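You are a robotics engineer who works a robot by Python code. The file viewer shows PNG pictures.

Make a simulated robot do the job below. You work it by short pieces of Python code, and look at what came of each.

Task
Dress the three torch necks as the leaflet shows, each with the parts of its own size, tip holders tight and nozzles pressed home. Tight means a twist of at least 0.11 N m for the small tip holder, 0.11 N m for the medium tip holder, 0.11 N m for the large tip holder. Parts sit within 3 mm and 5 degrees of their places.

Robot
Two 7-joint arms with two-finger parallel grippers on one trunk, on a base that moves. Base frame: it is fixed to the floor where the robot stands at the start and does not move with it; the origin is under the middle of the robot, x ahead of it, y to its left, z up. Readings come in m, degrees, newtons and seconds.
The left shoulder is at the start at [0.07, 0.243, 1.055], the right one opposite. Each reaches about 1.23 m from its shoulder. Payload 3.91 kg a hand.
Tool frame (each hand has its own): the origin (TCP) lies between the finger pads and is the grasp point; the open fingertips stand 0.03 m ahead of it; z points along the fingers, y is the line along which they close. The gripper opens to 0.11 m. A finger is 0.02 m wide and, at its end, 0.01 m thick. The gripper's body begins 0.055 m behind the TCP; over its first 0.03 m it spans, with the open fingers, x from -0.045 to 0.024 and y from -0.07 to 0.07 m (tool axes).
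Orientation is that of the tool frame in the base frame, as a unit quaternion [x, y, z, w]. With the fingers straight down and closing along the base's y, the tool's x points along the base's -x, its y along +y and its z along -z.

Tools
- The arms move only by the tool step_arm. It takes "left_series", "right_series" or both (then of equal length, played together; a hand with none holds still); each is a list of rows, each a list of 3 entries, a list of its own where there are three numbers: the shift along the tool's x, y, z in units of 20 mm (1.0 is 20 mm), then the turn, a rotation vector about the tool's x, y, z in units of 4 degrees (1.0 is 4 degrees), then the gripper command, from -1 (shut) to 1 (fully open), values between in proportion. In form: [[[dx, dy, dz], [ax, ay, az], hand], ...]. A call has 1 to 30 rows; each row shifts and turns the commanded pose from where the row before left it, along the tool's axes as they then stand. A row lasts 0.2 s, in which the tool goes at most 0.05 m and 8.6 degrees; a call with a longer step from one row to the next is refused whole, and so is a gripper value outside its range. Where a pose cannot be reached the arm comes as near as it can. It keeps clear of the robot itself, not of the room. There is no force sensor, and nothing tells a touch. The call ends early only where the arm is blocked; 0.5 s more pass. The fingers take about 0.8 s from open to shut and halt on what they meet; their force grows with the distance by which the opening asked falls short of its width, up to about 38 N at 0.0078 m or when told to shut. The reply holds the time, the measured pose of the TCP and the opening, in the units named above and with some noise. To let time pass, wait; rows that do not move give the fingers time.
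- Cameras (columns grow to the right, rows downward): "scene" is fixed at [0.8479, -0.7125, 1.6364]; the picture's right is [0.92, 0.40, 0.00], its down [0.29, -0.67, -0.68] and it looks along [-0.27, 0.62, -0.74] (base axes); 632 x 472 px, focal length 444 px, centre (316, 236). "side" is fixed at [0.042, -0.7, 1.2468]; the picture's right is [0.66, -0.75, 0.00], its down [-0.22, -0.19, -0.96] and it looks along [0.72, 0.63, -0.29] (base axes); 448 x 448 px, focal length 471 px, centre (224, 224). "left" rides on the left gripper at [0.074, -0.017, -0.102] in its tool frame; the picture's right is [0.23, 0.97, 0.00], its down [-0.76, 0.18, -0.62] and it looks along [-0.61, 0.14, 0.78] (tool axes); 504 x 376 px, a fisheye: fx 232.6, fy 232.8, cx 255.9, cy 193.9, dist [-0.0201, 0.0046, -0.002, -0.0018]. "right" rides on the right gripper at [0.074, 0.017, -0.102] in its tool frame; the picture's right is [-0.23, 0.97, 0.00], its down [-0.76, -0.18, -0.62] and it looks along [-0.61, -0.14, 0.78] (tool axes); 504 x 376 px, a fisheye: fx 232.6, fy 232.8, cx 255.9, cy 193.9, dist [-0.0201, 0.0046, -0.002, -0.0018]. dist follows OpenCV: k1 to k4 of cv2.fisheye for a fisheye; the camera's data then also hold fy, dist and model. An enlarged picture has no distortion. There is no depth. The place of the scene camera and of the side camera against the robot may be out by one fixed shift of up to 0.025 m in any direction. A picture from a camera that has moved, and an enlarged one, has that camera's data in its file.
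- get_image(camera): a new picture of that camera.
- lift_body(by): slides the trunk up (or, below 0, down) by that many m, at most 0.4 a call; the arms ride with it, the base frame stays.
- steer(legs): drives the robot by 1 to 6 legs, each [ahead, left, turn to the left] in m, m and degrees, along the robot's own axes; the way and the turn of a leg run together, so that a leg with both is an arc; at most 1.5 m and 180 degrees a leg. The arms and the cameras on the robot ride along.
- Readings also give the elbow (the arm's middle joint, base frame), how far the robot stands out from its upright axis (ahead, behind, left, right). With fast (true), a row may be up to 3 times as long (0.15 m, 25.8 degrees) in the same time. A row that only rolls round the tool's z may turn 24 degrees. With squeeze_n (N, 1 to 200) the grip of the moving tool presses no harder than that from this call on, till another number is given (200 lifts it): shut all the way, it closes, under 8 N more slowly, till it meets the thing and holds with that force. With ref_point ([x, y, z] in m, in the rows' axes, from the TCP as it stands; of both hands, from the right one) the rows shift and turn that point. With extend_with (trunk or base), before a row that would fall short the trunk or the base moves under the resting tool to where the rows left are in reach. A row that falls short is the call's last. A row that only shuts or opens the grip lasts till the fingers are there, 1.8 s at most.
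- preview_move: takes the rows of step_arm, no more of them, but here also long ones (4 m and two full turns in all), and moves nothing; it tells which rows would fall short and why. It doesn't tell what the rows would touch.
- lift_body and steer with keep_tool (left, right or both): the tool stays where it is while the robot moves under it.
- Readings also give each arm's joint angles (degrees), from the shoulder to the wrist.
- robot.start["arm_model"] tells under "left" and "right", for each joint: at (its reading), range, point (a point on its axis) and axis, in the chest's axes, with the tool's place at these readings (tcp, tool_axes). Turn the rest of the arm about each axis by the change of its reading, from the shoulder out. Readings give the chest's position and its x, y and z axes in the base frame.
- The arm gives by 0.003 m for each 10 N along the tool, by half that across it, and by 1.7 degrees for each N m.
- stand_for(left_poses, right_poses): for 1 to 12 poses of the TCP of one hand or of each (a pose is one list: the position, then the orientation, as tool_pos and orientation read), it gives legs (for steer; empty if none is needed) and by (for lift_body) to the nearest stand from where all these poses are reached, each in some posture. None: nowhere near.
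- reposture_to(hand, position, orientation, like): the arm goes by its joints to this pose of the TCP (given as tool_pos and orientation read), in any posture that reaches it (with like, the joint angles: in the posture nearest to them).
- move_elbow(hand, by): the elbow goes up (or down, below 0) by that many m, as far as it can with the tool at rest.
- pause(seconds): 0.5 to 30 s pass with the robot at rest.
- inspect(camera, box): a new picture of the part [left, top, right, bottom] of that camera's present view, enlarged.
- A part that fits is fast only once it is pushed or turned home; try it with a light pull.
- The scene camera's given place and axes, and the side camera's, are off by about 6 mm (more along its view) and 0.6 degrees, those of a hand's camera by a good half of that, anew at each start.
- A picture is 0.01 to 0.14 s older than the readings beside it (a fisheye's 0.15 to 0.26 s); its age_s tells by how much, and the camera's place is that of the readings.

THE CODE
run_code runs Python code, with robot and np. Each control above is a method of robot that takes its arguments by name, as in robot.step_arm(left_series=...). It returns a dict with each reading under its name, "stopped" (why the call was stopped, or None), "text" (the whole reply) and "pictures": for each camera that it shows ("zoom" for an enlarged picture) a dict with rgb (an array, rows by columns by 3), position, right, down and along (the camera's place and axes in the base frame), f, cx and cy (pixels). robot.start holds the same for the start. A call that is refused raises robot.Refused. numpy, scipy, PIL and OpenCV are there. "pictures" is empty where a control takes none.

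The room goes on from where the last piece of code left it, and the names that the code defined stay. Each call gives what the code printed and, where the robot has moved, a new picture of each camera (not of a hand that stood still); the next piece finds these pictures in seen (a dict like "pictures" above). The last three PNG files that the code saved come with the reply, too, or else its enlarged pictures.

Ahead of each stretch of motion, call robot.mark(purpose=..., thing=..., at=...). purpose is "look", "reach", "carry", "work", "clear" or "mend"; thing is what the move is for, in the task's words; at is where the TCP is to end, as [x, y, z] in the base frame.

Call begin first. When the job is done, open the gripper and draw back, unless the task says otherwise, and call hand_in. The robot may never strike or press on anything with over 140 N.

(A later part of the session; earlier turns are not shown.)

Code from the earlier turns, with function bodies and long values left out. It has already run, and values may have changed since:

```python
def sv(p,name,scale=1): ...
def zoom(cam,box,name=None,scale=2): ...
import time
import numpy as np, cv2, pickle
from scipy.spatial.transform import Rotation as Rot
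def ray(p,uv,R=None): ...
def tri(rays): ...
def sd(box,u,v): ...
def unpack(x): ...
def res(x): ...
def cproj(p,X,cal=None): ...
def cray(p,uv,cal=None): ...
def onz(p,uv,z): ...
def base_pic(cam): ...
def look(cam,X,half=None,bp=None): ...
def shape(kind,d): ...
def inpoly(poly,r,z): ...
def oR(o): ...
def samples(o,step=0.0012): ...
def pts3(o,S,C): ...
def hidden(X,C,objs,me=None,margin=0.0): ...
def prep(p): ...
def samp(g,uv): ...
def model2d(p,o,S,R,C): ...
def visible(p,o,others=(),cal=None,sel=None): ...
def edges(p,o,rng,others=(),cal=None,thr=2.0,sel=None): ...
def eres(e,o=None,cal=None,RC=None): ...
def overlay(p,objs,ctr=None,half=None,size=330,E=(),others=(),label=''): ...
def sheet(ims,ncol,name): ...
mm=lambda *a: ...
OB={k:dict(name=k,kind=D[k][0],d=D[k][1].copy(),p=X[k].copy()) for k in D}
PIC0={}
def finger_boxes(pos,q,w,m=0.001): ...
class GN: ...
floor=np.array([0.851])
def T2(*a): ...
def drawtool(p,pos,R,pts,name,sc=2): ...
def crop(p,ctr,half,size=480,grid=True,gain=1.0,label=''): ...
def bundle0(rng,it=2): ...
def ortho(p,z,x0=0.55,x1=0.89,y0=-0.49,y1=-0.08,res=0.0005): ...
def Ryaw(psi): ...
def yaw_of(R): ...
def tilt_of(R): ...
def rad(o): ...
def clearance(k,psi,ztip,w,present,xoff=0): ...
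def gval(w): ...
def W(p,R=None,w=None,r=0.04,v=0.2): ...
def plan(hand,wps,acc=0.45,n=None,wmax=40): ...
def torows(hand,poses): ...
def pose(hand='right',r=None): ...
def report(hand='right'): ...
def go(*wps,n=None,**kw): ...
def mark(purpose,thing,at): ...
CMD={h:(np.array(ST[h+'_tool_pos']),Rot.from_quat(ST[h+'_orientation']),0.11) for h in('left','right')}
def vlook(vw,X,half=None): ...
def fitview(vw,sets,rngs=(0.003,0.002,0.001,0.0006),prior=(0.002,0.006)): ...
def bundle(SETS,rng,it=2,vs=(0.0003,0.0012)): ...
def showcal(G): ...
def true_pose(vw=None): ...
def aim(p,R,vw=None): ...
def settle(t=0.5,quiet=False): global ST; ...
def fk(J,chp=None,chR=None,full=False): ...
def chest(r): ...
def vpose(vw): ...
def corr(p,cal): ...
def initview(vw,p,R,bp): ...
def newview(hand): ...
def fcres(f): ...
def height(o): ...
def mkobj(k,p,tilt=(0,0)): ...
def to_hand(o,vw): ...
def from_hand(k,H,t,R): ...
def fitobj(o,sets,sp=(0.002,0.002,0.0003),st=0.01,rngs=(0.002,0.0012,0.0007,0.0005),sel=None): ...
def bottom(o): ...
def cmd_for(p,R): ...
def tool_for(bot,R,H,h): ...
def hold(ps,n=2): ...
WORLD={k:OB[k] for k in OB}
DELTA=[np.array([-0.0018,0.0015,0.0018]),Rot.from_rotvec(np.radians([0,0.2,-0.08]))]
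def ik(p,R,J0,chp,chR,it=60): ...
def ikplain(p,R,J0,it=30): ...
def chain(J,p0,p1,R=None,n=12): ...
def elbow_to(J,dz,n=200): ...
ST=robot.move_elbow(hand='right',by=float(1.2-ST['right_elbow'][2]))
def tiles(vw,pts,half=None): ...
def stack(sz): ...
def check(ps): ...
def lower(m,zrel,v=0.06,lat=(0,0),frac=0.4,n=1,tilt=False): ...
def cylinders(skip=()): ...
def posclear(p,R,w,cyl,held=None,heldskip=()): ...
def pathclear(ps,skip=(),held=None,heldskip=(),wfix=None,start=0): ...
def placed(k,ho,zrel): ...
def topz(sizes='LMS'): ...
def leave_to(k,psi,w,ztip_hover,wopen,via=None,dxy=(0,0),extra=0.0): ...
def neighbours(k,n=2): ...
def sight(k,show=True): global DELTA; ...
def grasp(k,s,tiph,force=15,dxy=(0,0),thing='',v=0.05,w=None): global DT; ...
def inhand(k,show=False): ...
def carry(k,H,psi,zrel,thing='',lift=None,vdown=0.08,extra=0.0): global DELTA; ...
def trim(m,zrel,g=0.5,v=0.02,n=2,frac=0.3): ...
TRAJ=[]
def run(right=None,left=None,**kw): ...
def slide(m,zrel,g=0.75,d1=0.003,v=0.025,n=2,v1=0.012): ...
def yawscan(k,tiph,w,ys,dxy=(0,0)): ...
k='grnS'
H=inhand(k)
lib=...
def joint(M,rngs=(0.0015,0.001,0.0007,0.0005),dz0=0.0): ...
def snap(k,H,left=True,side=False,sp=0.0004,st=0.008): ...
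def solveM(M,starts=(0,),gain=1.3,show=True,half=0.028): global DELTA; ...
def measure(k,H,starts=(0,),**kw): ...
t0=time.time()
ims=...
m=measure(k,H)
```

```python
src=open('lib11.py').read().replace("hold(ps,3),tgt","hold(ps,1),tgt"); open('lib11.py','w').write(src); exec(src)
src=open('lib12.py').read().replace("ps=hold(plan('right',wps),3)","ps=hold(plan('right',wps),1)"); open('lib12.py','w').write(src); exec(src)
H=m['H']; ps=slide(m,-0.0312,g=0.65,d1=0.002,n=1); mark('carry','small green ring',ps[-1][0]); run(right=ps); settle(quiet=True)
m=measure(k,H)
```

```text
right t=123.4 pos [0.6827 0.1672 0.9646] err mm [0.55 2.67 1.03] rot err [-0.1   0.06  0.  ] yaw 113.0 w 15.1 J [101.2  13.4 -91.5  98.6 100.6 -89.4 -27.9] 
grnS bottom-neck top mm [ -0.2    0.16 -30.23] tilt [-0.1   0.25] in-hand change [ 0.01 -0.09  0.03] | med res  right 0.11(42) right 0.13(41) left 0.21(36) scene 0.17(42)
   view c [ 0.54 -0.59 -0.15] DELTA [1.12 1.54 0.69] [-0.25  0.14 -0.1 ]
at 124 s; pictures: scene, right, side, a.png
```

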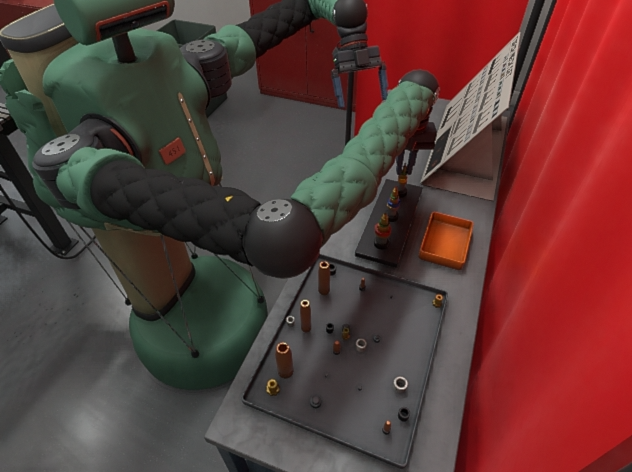

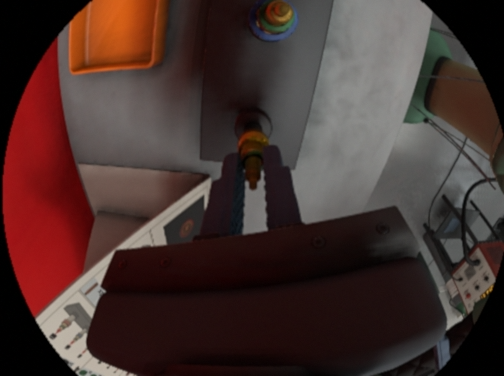

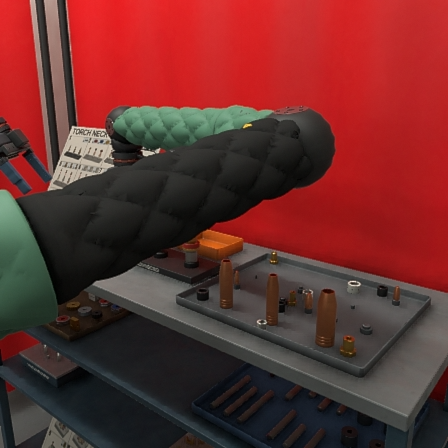

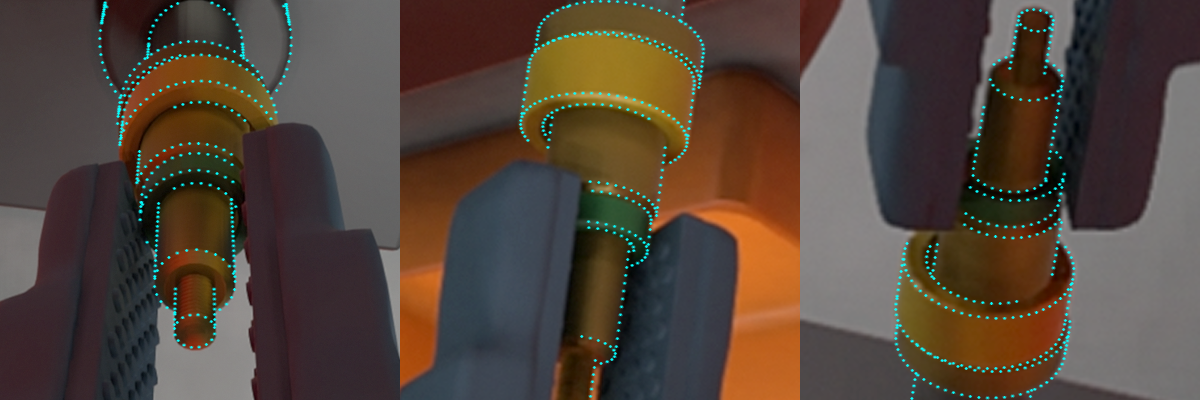

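```python
placed('grnS',m['ho'],-0.0304)
k='slvL'; DT=[np.array([0.0,0.0005,0.0004]),Rot.identity()]
yawscan(k,0.005,0.033,range(75,125,5))
op,ps,tgt=leave_to(k,95,0.033,floor[0]+0.024,0.026)
cl=pathclear(ps); check(op+ps); assert cl>0.003
mark('clear','small green ring',CMD['right'][0]); run(right=op,quiet=True)
mark('reach','large black sleeve',tgt); run(right=ps); settle(quiet=True)
s=sight(k)
```

```text
slvL [(75, np.float64(11.2)), (80, np.float64(11.7)), (85, np.float64(12.2)), (90, np.float64(12.9)), (95, np.float64(12.5)), (100, np.float64(11.9)), (105, np.float64(11.5)), (110, np.float64(10.2)), (115, np.float64(8.3)), (120, np.float64(6.5))]
clear: neckS/finger 3.3@0, grnS/finger 4.0@0, slvL/finger 7.6@15, neckL/finger 18.4@7, neckM/finger 22.4@5 | rows 17
right t=128.4 pos [ 0.6072 -0.1363  0.908 ] err mm [-2.41 -0.71  0.22] rot err [ 0.32  0.01 -0.06] yaw 94.9 w 32.8 J [ 99.6  47.6 -94.9 125.6  96.2 -87.7 -17.5] 
slvL tool-part xy mm [-1.11 -0.43] tips over floor 24.5 tilt [ 0.02 -0.25] part shift [ 0.03 -0.03  0.  ] view c [0.69 0.42 0.4 ] DELTA [-1.11  0.07  0.9 ] [ 0.25  0.02 -0.02] ['slvL', 'nozM', 'tipS']
at 129 s; pictures: scene, right, side, a.png
```

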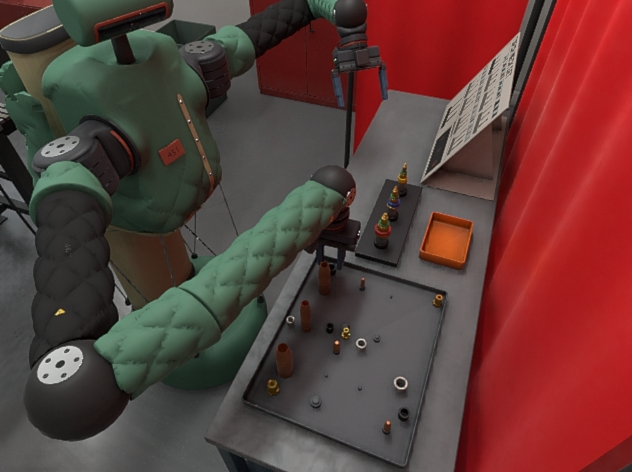

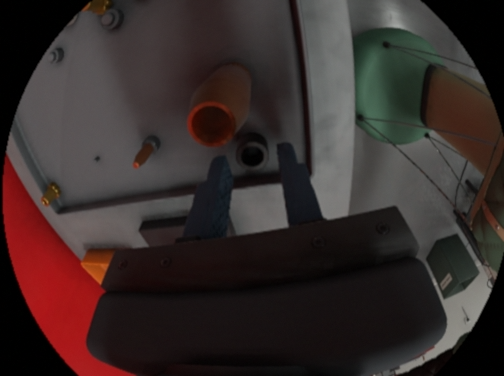

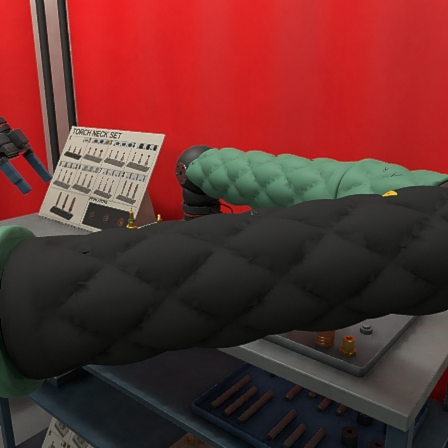

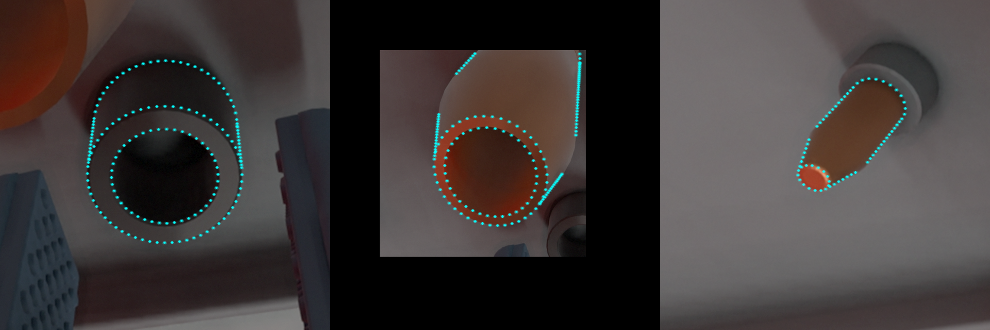

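```python
src=open('lib12.py').read().replace("E,G=fitobj(ho,[(p,fb) for p in P]","E,G=fitobj(ho,[(p,fb+Wl) for p in P]"); open('lib12.py','w').write(src); exec(src)
DT=[np.array([-0.0003,0.0005,0.0008]),Rot.identity()]
grasp(k,s,0.005,force=15,thing='large black sleeve')
H=inhand(k)
DN=[np.array([0.0005,0.0009,0.0005]),Rot.identity()]
ps,tg=carry(k,H,113,-0.004,vdown=0.05)
```

```text
clear: wall 11.6@0, nozM/body 23.4@0 | rows 3
right t=131.1 pos [ 0.6111 -0.134   0.8904] err mm [0.91 1.49 2.05] rot err [-0.01  0.32 -0.06] yaw 94.9 w 23.0 J [ 98.1  47.4 -95.6 125.2  94.6 -87.1 -17.5] 
slvL in hand [-0.47  0.35 18.55] axis [0.02 0.24] bottom beyond tips 4.9 shift [1.18 0.05 0.03] w 23.0 d 23.9
clear: neckL/finger 7.9@11, wall 16.5@1, nozM/body 24.1@1, nozM/held 30.2@1, nozM/finger 46.8@4 | rows 14
at 131 s; pictures: scene, right, side, b.png
```

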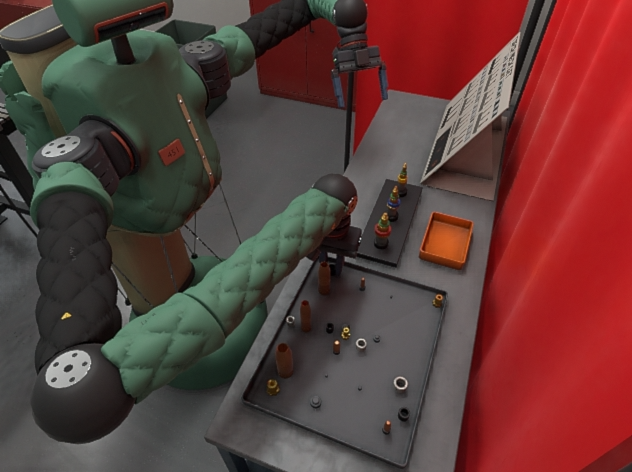

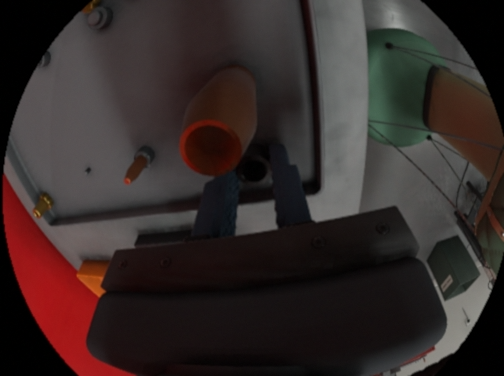

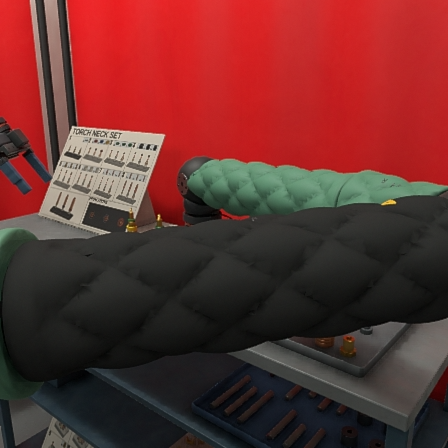

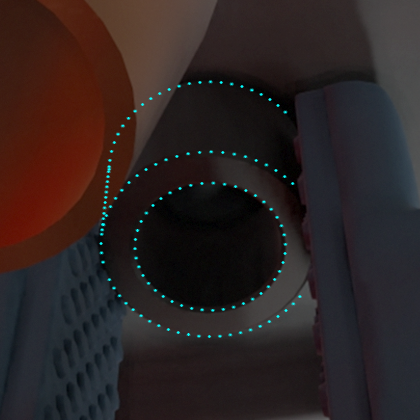

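```python
H[0][1]=0.0
mark('carry','large black sleeve',tg); run(right=ps); settle(quiet=True)
m=measure(k,H,sp=0.0007)
```

```text
right t=134.0 pos [ 0.6921 -0.0259  0.9951] err mm [1.48 0.17 0.45] rot err [-0.1   0.06 -0.16] yaw 112.8 w 23.1 J [103.1  32.8 -90.4 109.1 102.2 -92.6 -36.2] 
slvL bottom-neck top mm [ 1.42 -0.19 -2.81] tilt [-0.58  0.18] in-hand change [ 0.24  0.27 -0.33] | med res  right 0.09(127) right 0.05(36) right 0.18(49) left 0.21(123) scene 0.22(123)
   view c [0.05 0.35 0.52] DELTA [1.65 1.03 1.36] [-0.15  0.03 -0.14]
at 135 s; pictures: scene, right, side, a.png
```

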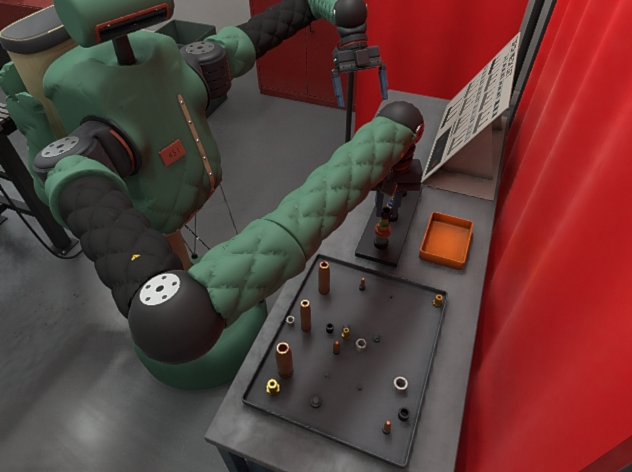

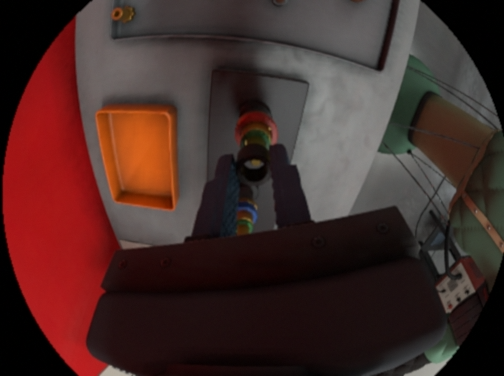

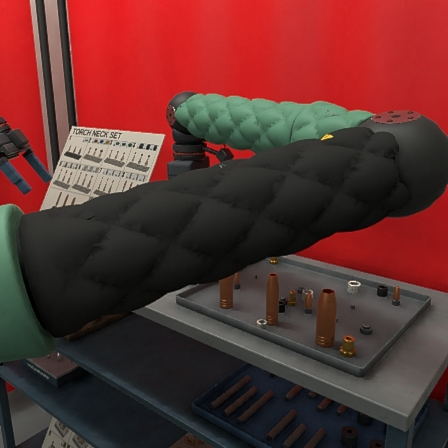

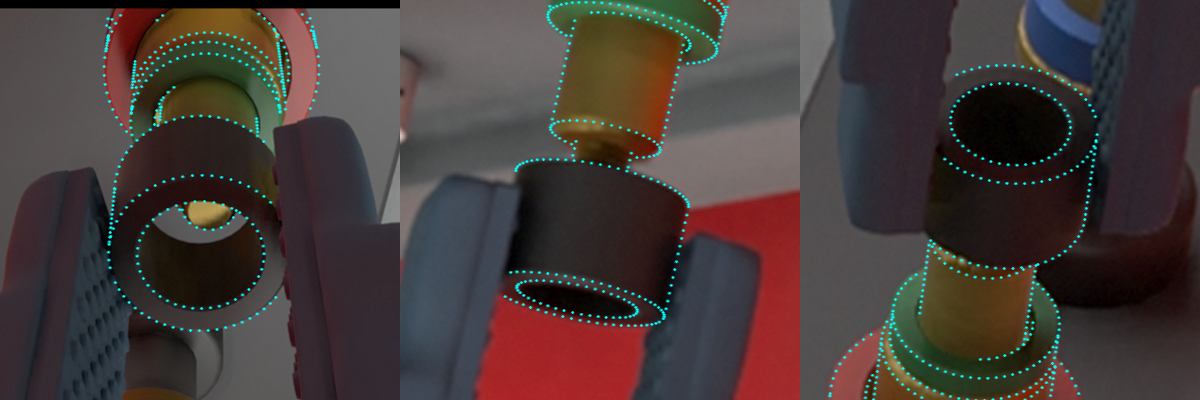

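```python
H=m['H']; ps=slide(m,-0.0260,g=0.65,d1=0.003,n=1); mark('carry','large black sleeve',ps[-1][0]); run(right=ps); settle(quiet=True)
m=measure(k,H)
```

```text
right t=136.0 pos [ 0.6902 -0.0246  0.9746] err mm [0.5  1.35 3.14] rot err [-0.06 -0.1  -0.16] yaw 112.8 w 23.1 J [101.7  33.  -90.9 110.  100.5 -91.5 -35.6] 
slvL bottom-neck top mm [ -0.37   0.04 -24.98] tilt [-0.81  0.37] in-hand change [ 0.06 -0.08  0.09] | med res  right 0.11(107) right 0.11(64) left 0.19(112) scene 0.17(97)
   view c [ 0.42  0.05 -0.15] DELTA [0.58 1.19 2.46] [-0.08 -0.09 -0.22]
at 137 s; pictures: scene, right, side, a.png
```

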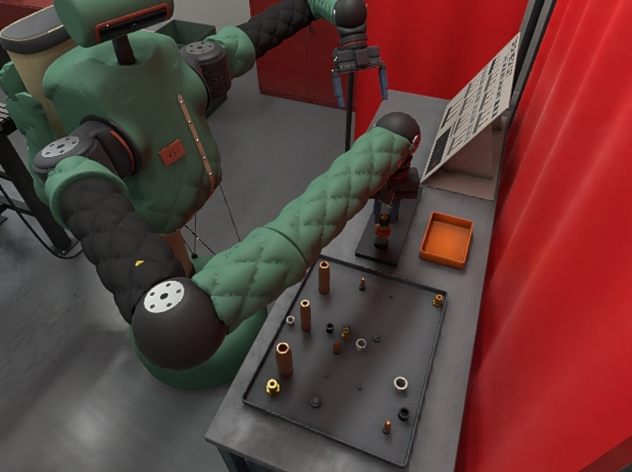

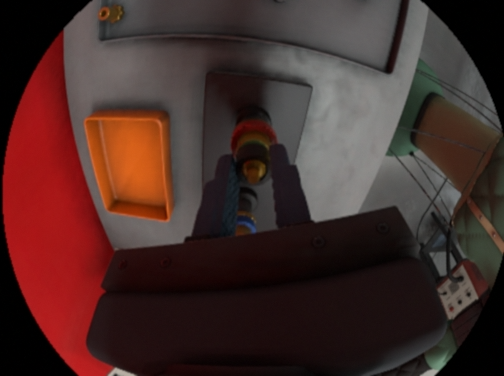

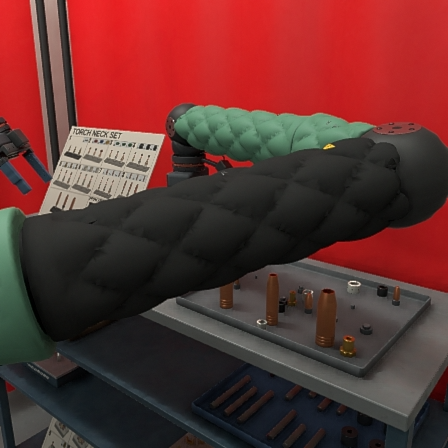

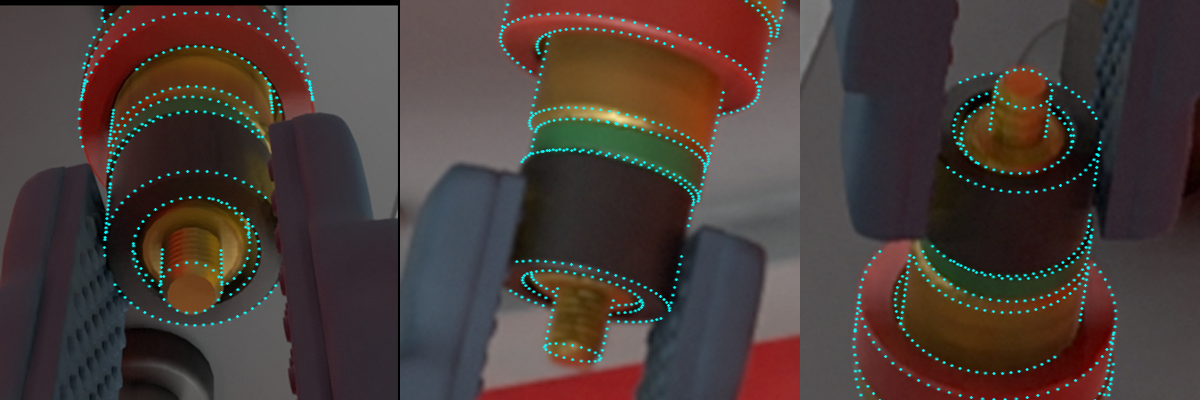

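```python
placed('slvL',m['ho'],-0.0257)
k='slvM'; DT=[np.array([0.0003,0.0,0.0004]),Rot.identity()]
yawscan(k,0.005,0.028,range(-10,45,5))
op,ps,tgt=leave_to(k,15,0.028,floor[0]+0.026,0.034)
cl=pathclear(ps); check(op+ps); assert cl>0.003
mark('clear','large black sleeve',CMD['right'][0]); run(right=op,quiet=True)
mark('reach','medium black sleeve',tgt); run(right=ps); settle(quiet=True)
s=sight(k)
```

```text
slvM [(-10, np.float64(2.3)), (-5, np.float64(2.0)), (0, np.float64(3.1)), (5, np.float64(5.0)), (10, np.float64(7.3)), (15, np.float64(5.9)), (20, np.float64(4.1)), (25, np.float64(2.4)), (30, np.float64(0.8)), (35, np.float64(-0.6)), (40, np.float64(-1.9))]
clear: slvL/finger 4.5@0, slvM/finger 9.7@19, neckL/finger 12.1@1, tipM/finger 13.2@18, slvL/upfinger 47.4@5 | rows 21
right t=141.6 pos [ 0.8456 -0.3843  0.9091] err mm [ 1.04  0.61 -0.68] rot err [-0.01  0.11 -0.18] yaw 14.8 w 28.1 J [100.1  53.6 -99.1  91.1  95.7 -88.7  22.2] 
slvM tool-part xy mm [0.91 0.28] tips over floor 25.7 tilt [0.04 0.06] part shift [-0.09 -0.04  0.01] view c [-0.04 -0.78  0.3 ] DELTA [1.21 0.28 0.11] [-0.06  0.04 -0.14] ['slvM', 'tipM', 'difL']
at 142 s; pictures: scene, right, side, a.png
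```

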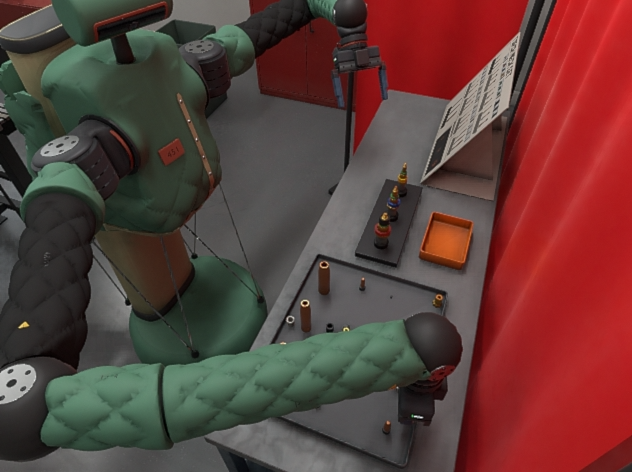

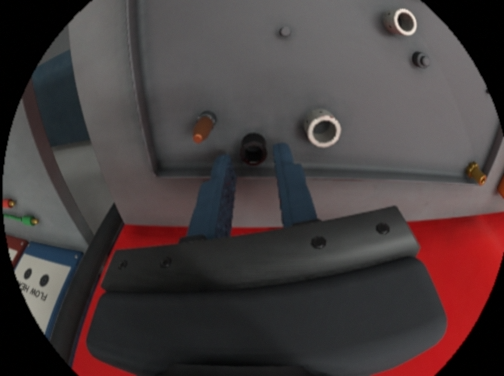

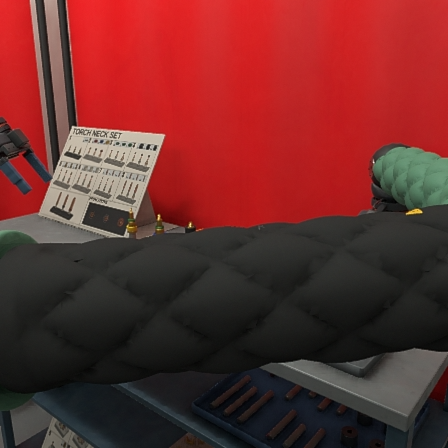

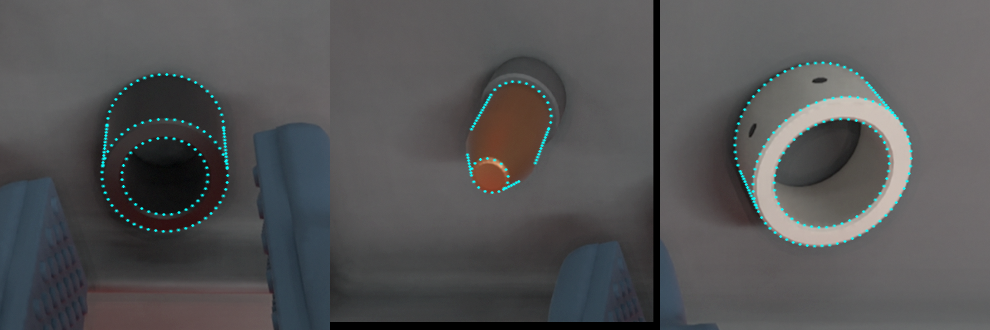

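```python
DT=[np.array([0.0006,0.0005,0.0008]),Rot.identity()]
grasp(k,s,0.0055,force=15,thing='medium black sleeve')
H=inhand(k); assert abs(ST['right_gripper_width']-2*rad(OB[k]))<0.003 and abs(H[0][1])<0.0007
DN=[np.array([0.0011,0.0009,0.0007]),Rot.identity()]
ps,tg=carry(k,H,113,-0.004,vdown=0.05)
mark('carry','medium black sleeve',tg); run(right=ps); settle(quiet=True)
m=measure(k,H,sp=0.0006)
```

```text
clear: wall 5.5@1, tipM/finger 13.9@0 | rows 3
right t=144.5 pos [ 0.8444 -0.3846  0.8881] err mm [ 0.41  0.78 -0.99] rot err [-0.01  0.11 -0.18] yaw 14.8 w 18.9 J [ 100.1   53.7 -100.9   91.5   95.6  -86.9   22.3] 
slvM in hand [-0.94  0.06 18.04] axis [ 0.04 -0.01] bottom beyond tips 4.3 shift [-0.11 -0.57  0.02] w 18.9 d 19.4
clear: neckM/finger 7.0@20, wall 8.2@1, tipM/finger 14.8@1, neckL/held 29.6@13, neckL/finger 33.1@12 | rows 23
right t=149.2 pos [0.6858 0.0703 0.9952] err mm [-0.78  2.06  1.26] rot err [-0.1   0.06 -0.25] yaw 112.7 w 18.9 J [102.2  23.1 -89.4 104.6 101.8 -92.2 -31. ] 
slvM bottom-neck top mm [-0.85  1.31 -2.63] tilt [ 0.03 -0.07] in-hand change [-0.18  0.01  0.17] | med res  right 0.06(95) right 0.02(17) left 0.13(85) left 0.14(43) scene 0.18(95)
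   view c [-0.21  0.37  0.44] DELTA [0.35 2.06 2.25] [-0.08  0.06 -0.23]
at 150 s; pictures: scene, right, side, b.png, a.png
```

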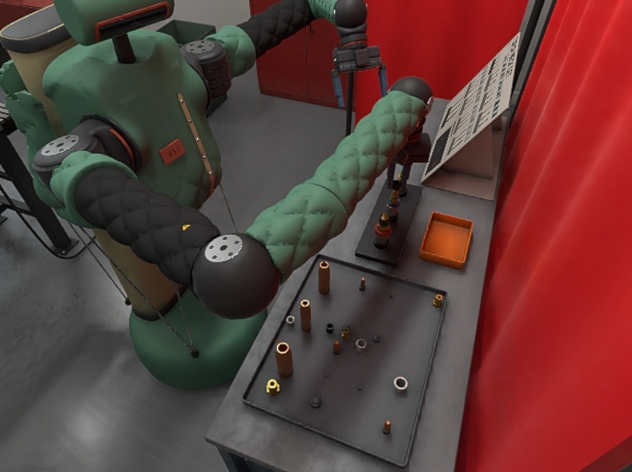

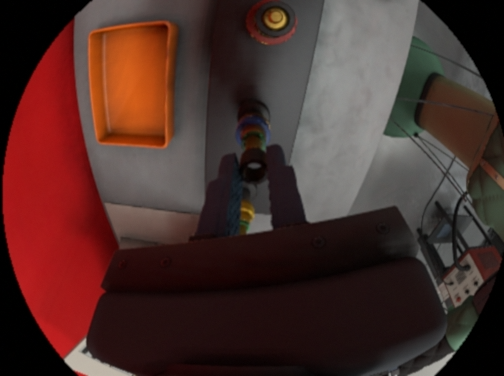

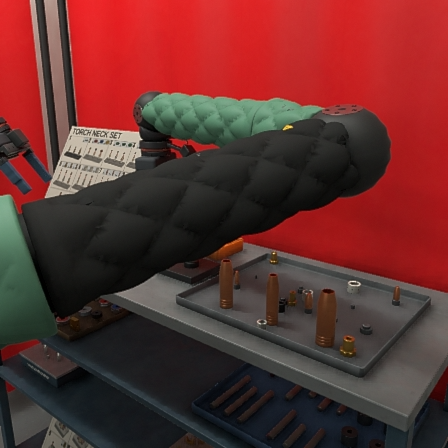

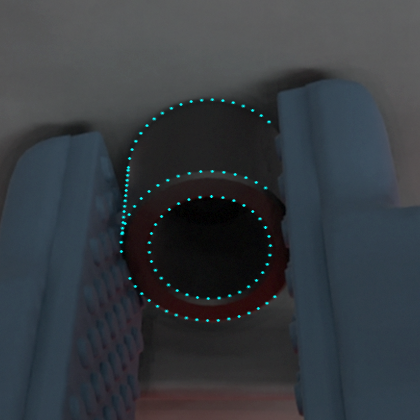

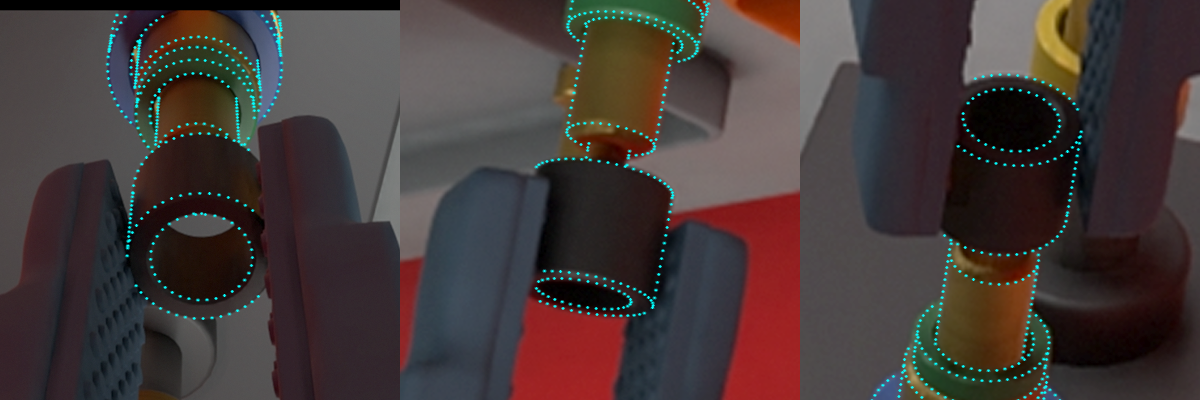

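```python
DM=np.array([0.00095,0.0012,0.0012])
def slide(m,zrel,rho=0.5,d1=0.003,v=0.025,n=1,v1=0.012):
    c=CMD['right']; off=m['off']-(1-rho)*(m['t']-c[0]-DM); d=np.array([-off[0],-off[1],zrel-off[2]])
    return hold(plan('right',[W(c[0]+[d[0],d[1],-d1],r=0.001,v=v1),W(c[0]+d,v=v)]),n)
H=m['H']; ps=slide(m,-0.0260); mark('carry','medium black sleeve',ps[-1][0]); run(right=ps); settle(quiet=True)
m=measure(k,H)
```

```text
right t=151.1 pos [0.6878 0.0702 0.9731] err mm [0.67 2.84 2.  ] rot err [-0.03  0.16 -0.25] yaw 112.7 w 18.9 J [101.3  23.3 -90.6 105.  100.6 -90.8 -31.1] 
slvM bottom-neck top mm [  0.2   0.8 -25.9] tilt [-0.15 -0.01] in-hand change [ 0.11 -0.01 -0.25] | med res  right 0.07(62) right 0.05(23) left 0.21(57) left 0.19(44) scene 0.25(32)
   view c [ 0.74 -0.12 -0.04] DELTA [0.72 2.54 1.57] [-0.09 -0.04 -0.33]
at 152 s; pictures: scene, right, side, a.png
```

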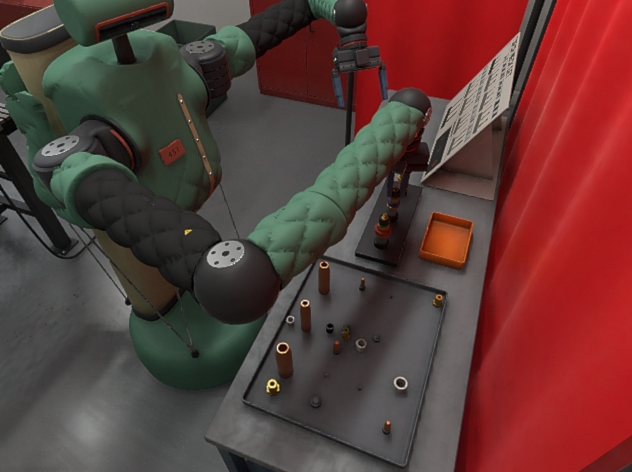

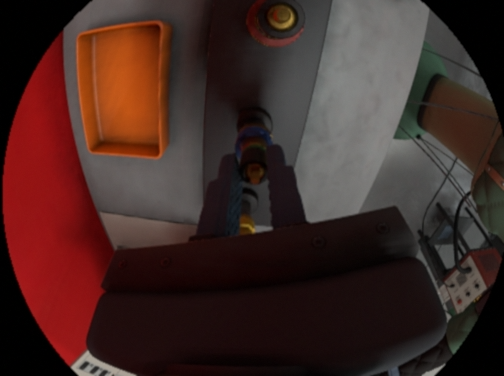

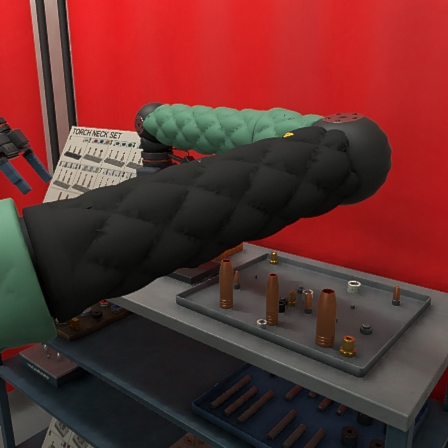

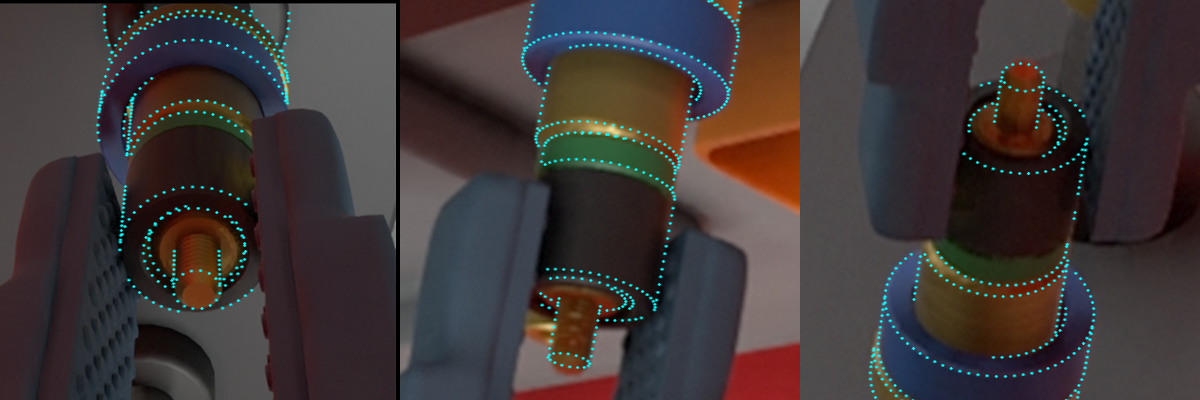

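```python
placed('slvM',m['ho'],-0.0258)
k='slvS'; DT=[np.array([-0.0003,0.0006,0.0003]),Rot.identity()]
yawscan(k,0.006,0.025,range(-10,50,5))
op,ps,tgt=leave_to(k,12,0.025,floor[0]+0.026,0.030)
cl=pathclear(ps); check(op+ps); assert cl>0.003
mark('clear','medium black sleeve',CMD['right'][0]); run(right=op,quiet=True)
mark('reach','small black sleeve',tgt); run(right=ps); settle(quiet=True)
s=sight(k)
```

```text
slvS [(-10, np.float64(8.7)), (-5, np.float64(10.4)), (0, np.float64(11.8)), (5, np.float64(11.4)), (10, np.float64(10.7)), (15, np.float64(10.6)), (20, np.float64(11.2)), (25, np.float64(12.2)), (30, np.float64(10.9)), (35, np.float64(9.2)), (40, np.float64(7.6)), (45, np.float64(5.6))]
clear: slvM/finger 3.6@1, slvS/finger 9.7@21, neckM/finger 10.7@1, tipL/finger 16.4@19, neckL/finger 20.0@6 | rows 23
right t=157.5 pos [ 0.664  -0.2756  0.9101] err mm [0.74 0.69 0.22] rot err [ 0.23  0.02 -0.18] yaw 11.8 w 25.2 J [ 103.1   59.1 -100.1  119.4   96.2  -87.4   47.8] 
slvS tool-part xy mm [1.82 0.6 ] tips over floor 25.7 tilt [-0.07 -0.26] part shift [-0.01 -0.06  0.  ] view c [0.55 0.82 0.29] DELTA [ 1.52  1.2  -0.03] [ 0.26 -0.07 -0.16] ['slvS', 'hldS', 'nozS']
at 158 s; pictures: scene, right, side, a.png
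```

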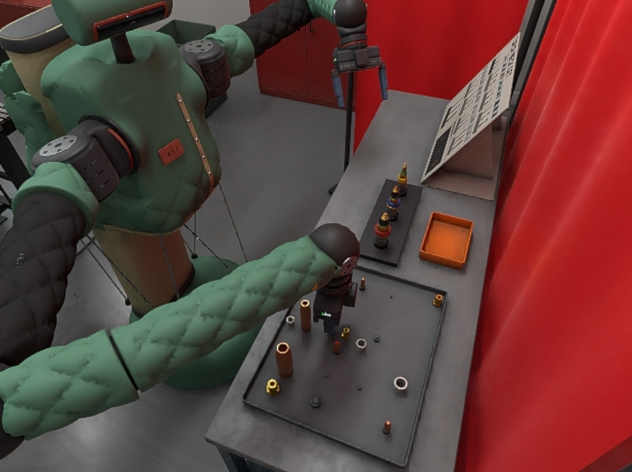

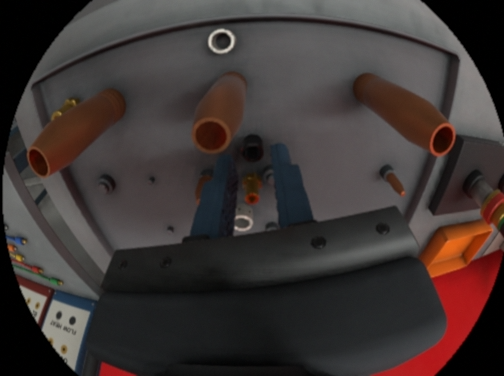

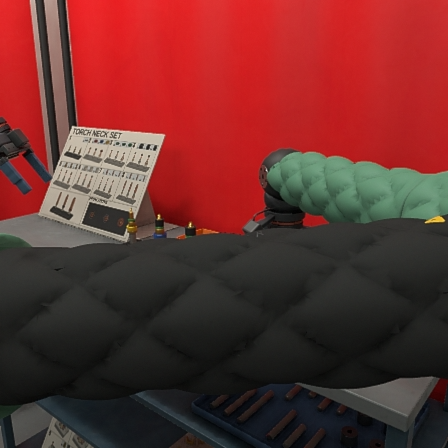

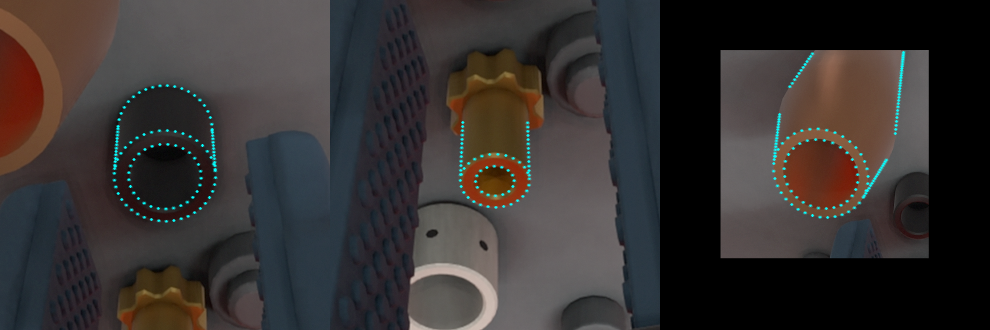

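```python
DT=[np.array([0.0006,0.0008,0.0005]),Rot.identity()]
grasp(k,s,0.006,force=15,thing='small black sleeve')
H=inhand(k); assert abs(ST['right_gripper_width']-2*rad(OB[k]))<0.003 and abs(H[0][1])<0.0007
DN=[DM.copy(),Rot.identity()]
ps,tg=carry(k,H,113,-0.004,vdown=0.05)
mark('carry','small black sleeve',tg); run(right=ps); settle(quiet=True)
m=measure(k,H,sp=0.0006)
```

```text
clear: tipL/upfinger 10.3@1, peg/finger 13.0@0 | rows 3
right t=160.0 pos [ 0.6628 -0.2753  0.8885] err mm [ 0.72  1.37 -1.34] rot err [ 0.09  0.24 -0.29] yaw 11.7 w 14.9 J [ 102.3   59.2 -101.7  119.7   94.8  -85.8   48. ] 
slvS in hand [-0.08  0.03 18.7 ] axis [0.11 0.15] bottom beyond tips 5.0 shift [-0.35 -0.32 -0.05] w 14.9 d 15.7
clear: neckS/finger 5.5@22, peg/finger 14.2@1, hldS/finger 18.2@1, tipL/finger 20.6@2, nozS/upfinger 24.5@2 | rows 24
right t=165.3 pos [0.6842 0.1644 0.9958] err mm [1.25 0.77 1.71] rot err [-0.25  0.03 -0.41] yaw 112.6 w 14.9 J [102.1  13.5 -89.4  98.  101.7 -91.7 -27.9] 
slvS bottom-neck top mm [ 0.1  -0.35 -3.17] tilt [-0.17 -0.01] in-hand change [-0.03  0.16 -0.32] | med res  right 0.08(71) left 0.12(59) scene 0.19(64)
   view c [-0.37 -0.15  0.47] DELTA [1.21 1.01 1.7 ] [-0.23  0.04 -0.48]
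at 166 s; pictures: scene, right, side, b.png, a.png
```

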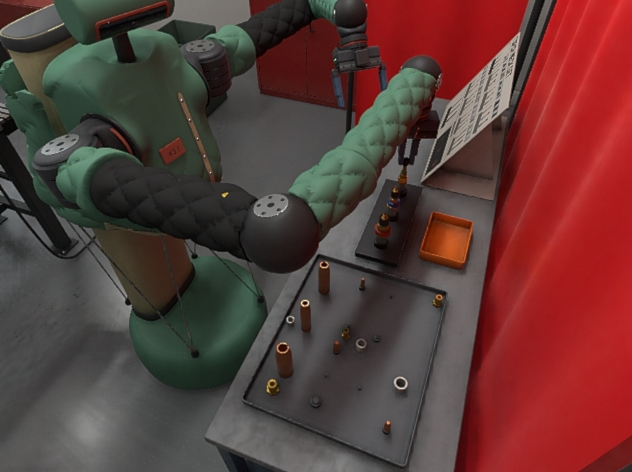

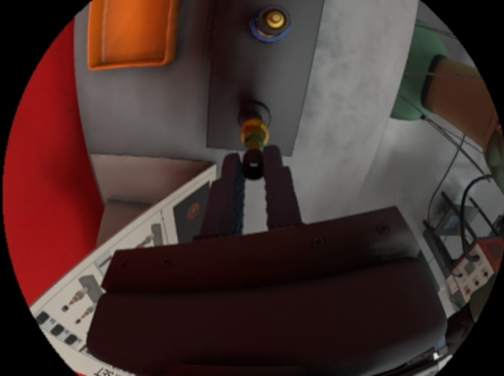

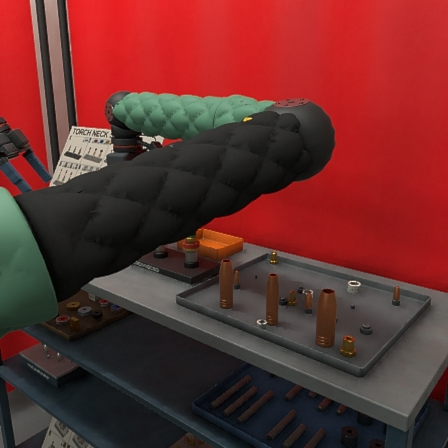

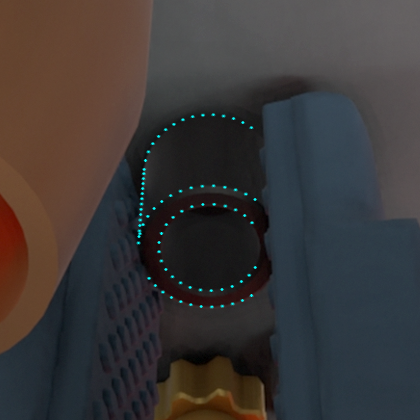

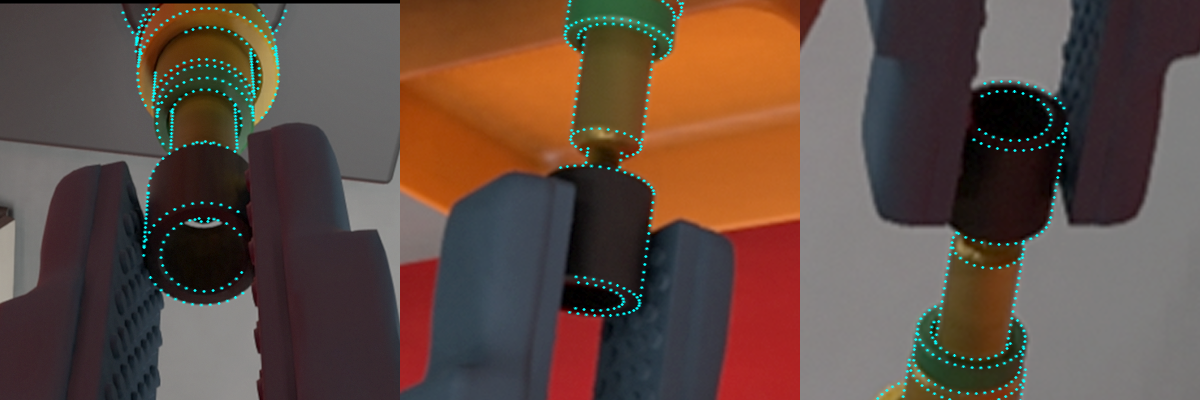

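```python
H=m['H']; ps=slide(m,-0.0260); mark('carry','small black sleeve',ps[-1][0]); run(right=ps); settle(quiet=True)
m=measure(k,H)
ims=[]
for n in('hldL','hldM','hldS'):
    for c in('side','scene'):
        ims.append(crop(PIC0[n,c],OB[n]['p']-[0,0,0.013],0.02,400,gain=1.4,label=n)[0])
sheet(ims,6,'b.png')
pz=zoom('side',[58,158,98,198]); sv(PIC0['neckL','side'],'c.png',1)
```

```text
right t=167.2 pos [0.6846 0.1639 0.9737] err mm [1.63 0.02 2.18] rot err [-0.1   0.06 -0.41] yaw 112.6 w 14.9 J [100.7  13.5 -90.1  98.4 100.2 -90.8 -27.6] 
slvS bottom-neck top mm [  0.52  -0.26 -25.09] tilt [-0.18  0.07] in-hand change [-0.12 -0.1   0.21] | med res  right 0.10(60) right 0.07(38) left 0.11(40) scene 0.25(47)
   view c [-0.41  0.01  0.68] DELTA [1.58 0.64 2.57] [ 0.01  0.12 -0.38]
at 168 s; pictures: scene, right, side, a.png, c.png
```

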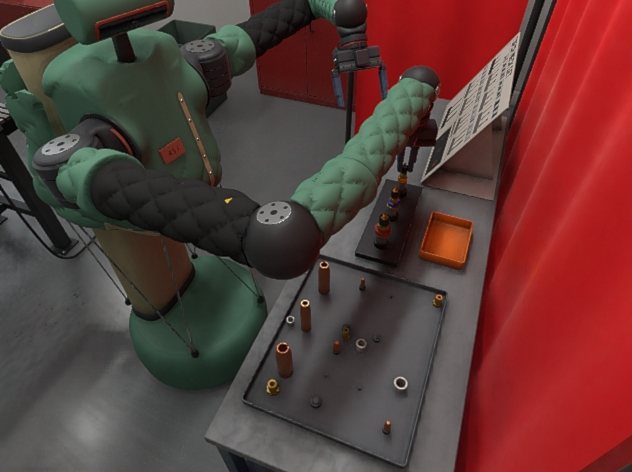

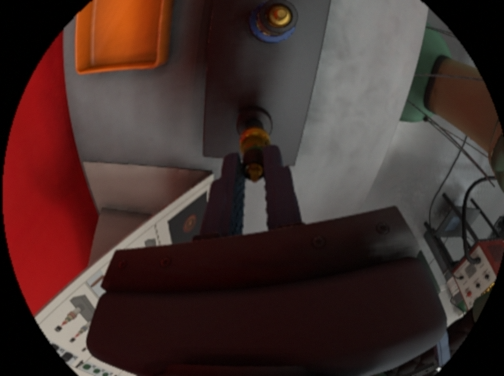

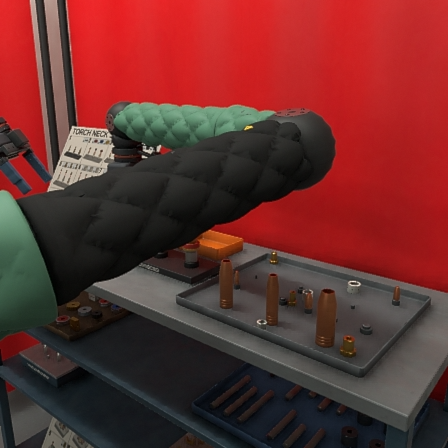

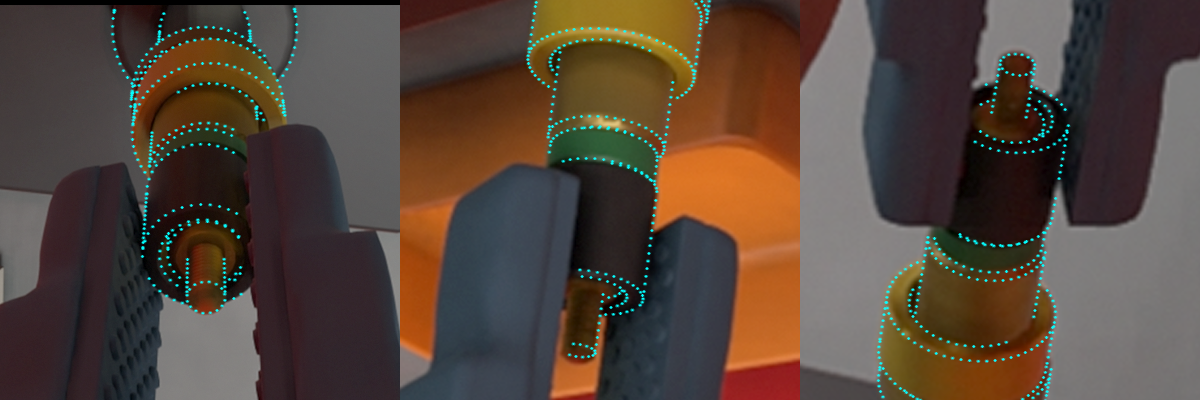

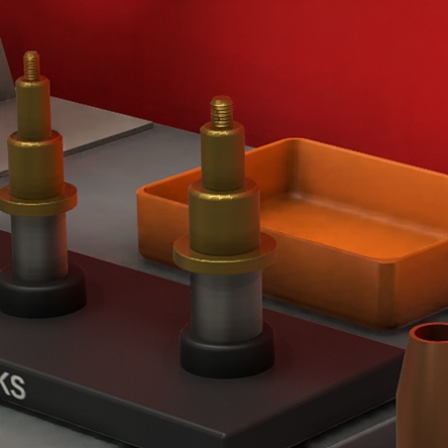

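View /workdir/runs/start0/b.png

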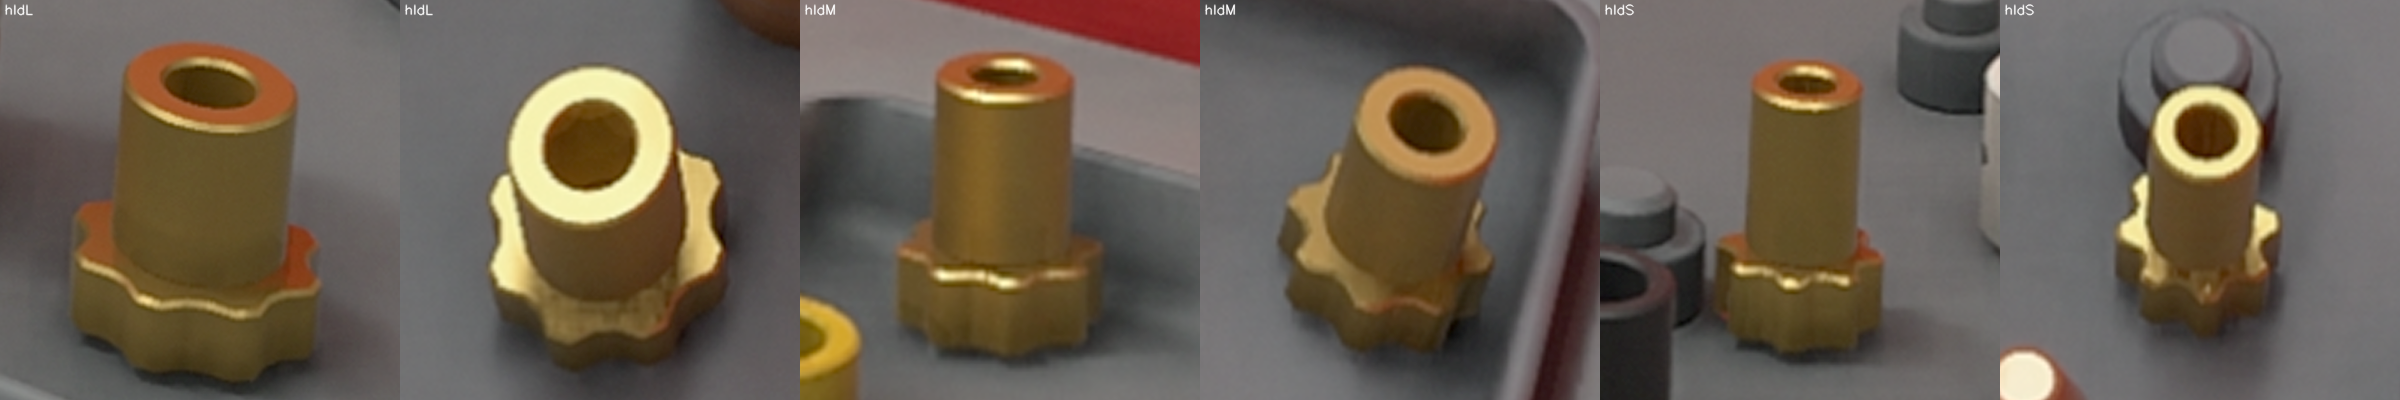

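```python
placed('slvS',m['ho'],-0.0257)
for n,rs in(('hldL',0.012),('hldM',0.0102),('hldS',0.0082)): OB[n]['d'][2:]=[0.0177,rs,0.0254]
src=open('lib8.py').read().replace("'hld':0.025","'hld':0.0254"); open('lib8.py','w').write(src); exec(src)
print([ (n,round((OB[n]['p'][2]-floor[0])*1000,2)) for n in OB if n[:3] in('hld','tip')])
k='hldL'; DT=[np.array([0.0002,0.0005,0.0003]),Rot.identity()]
yawscan(k,0.010,0.027,range(70,125,5))
op,ps,tgt=leave_to(k,90,0.027,floor[0]+0.034,0.026)
cl=pathclear(ps); check(op+ps); assert cl>0.003
mark('clear','small black sleeve',CMD['right'][0]); run(right=op,quiet=True)
mark('reach','large tip holder',tgt); run(right=ps); settle(quiet=True)
s=sight(k)
vL=newview('left'); sv(vlook(vL,OB['neckM']['p']-[0,0,0.03],55),'c.png',1.6)
```

```text
[('hldS', np.float64(25.43)), ('hldM', np.float64(25.47)), ('hldL', np.float64(25.61)), ('tipS', np.float64(34.55)), ('tipM', np.float64(34.54)), ('tipL', np.float64(34.57))]
hldL [(70, np.float64(8.8)), (75, np.float64(9.5)), (80, np.float64(9.9)), (85, np.float64(9.9)), (90, np.float64(9.6)), (95, np.float64(9.1)), (100, np.float64(8.2)), (105, np.float64(7.4)), (110, np.float64(7.4)), (115, np.float64(7.4)), (120, np.float64(5.8))]
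clear: slvS/finger 3.9@1, hldL/finger 8.4@22, neckS/finger 9.4@1, nozL/finger 14.8@18, nozL/upfinger 15.2@20 | rows 24
right t=173.6 pos [ 0.6141 -0.4304  0.9191] err mm [0.18 0.74 1.22] rot err [ 0.    0.   -0.16] yaw 89.8 w 25.9 J [ 98.9  76.5 -93.1 121.8  94.5 -93.3 -44.4] 
hldL tool-part xy mm [ 0.02 -0.14] tips over floor 34.9 tilt [-0.02 -0.08] part shift [-0.  0. -0.] view c [-0.6   0.11  0.06] DELTA [0.22 0.36 1.18] [ 0.08 -0.02 -0.15] ['hldL', 'nozL']
at 174 s; pictures: scene, right, side, a.png, c.png
```

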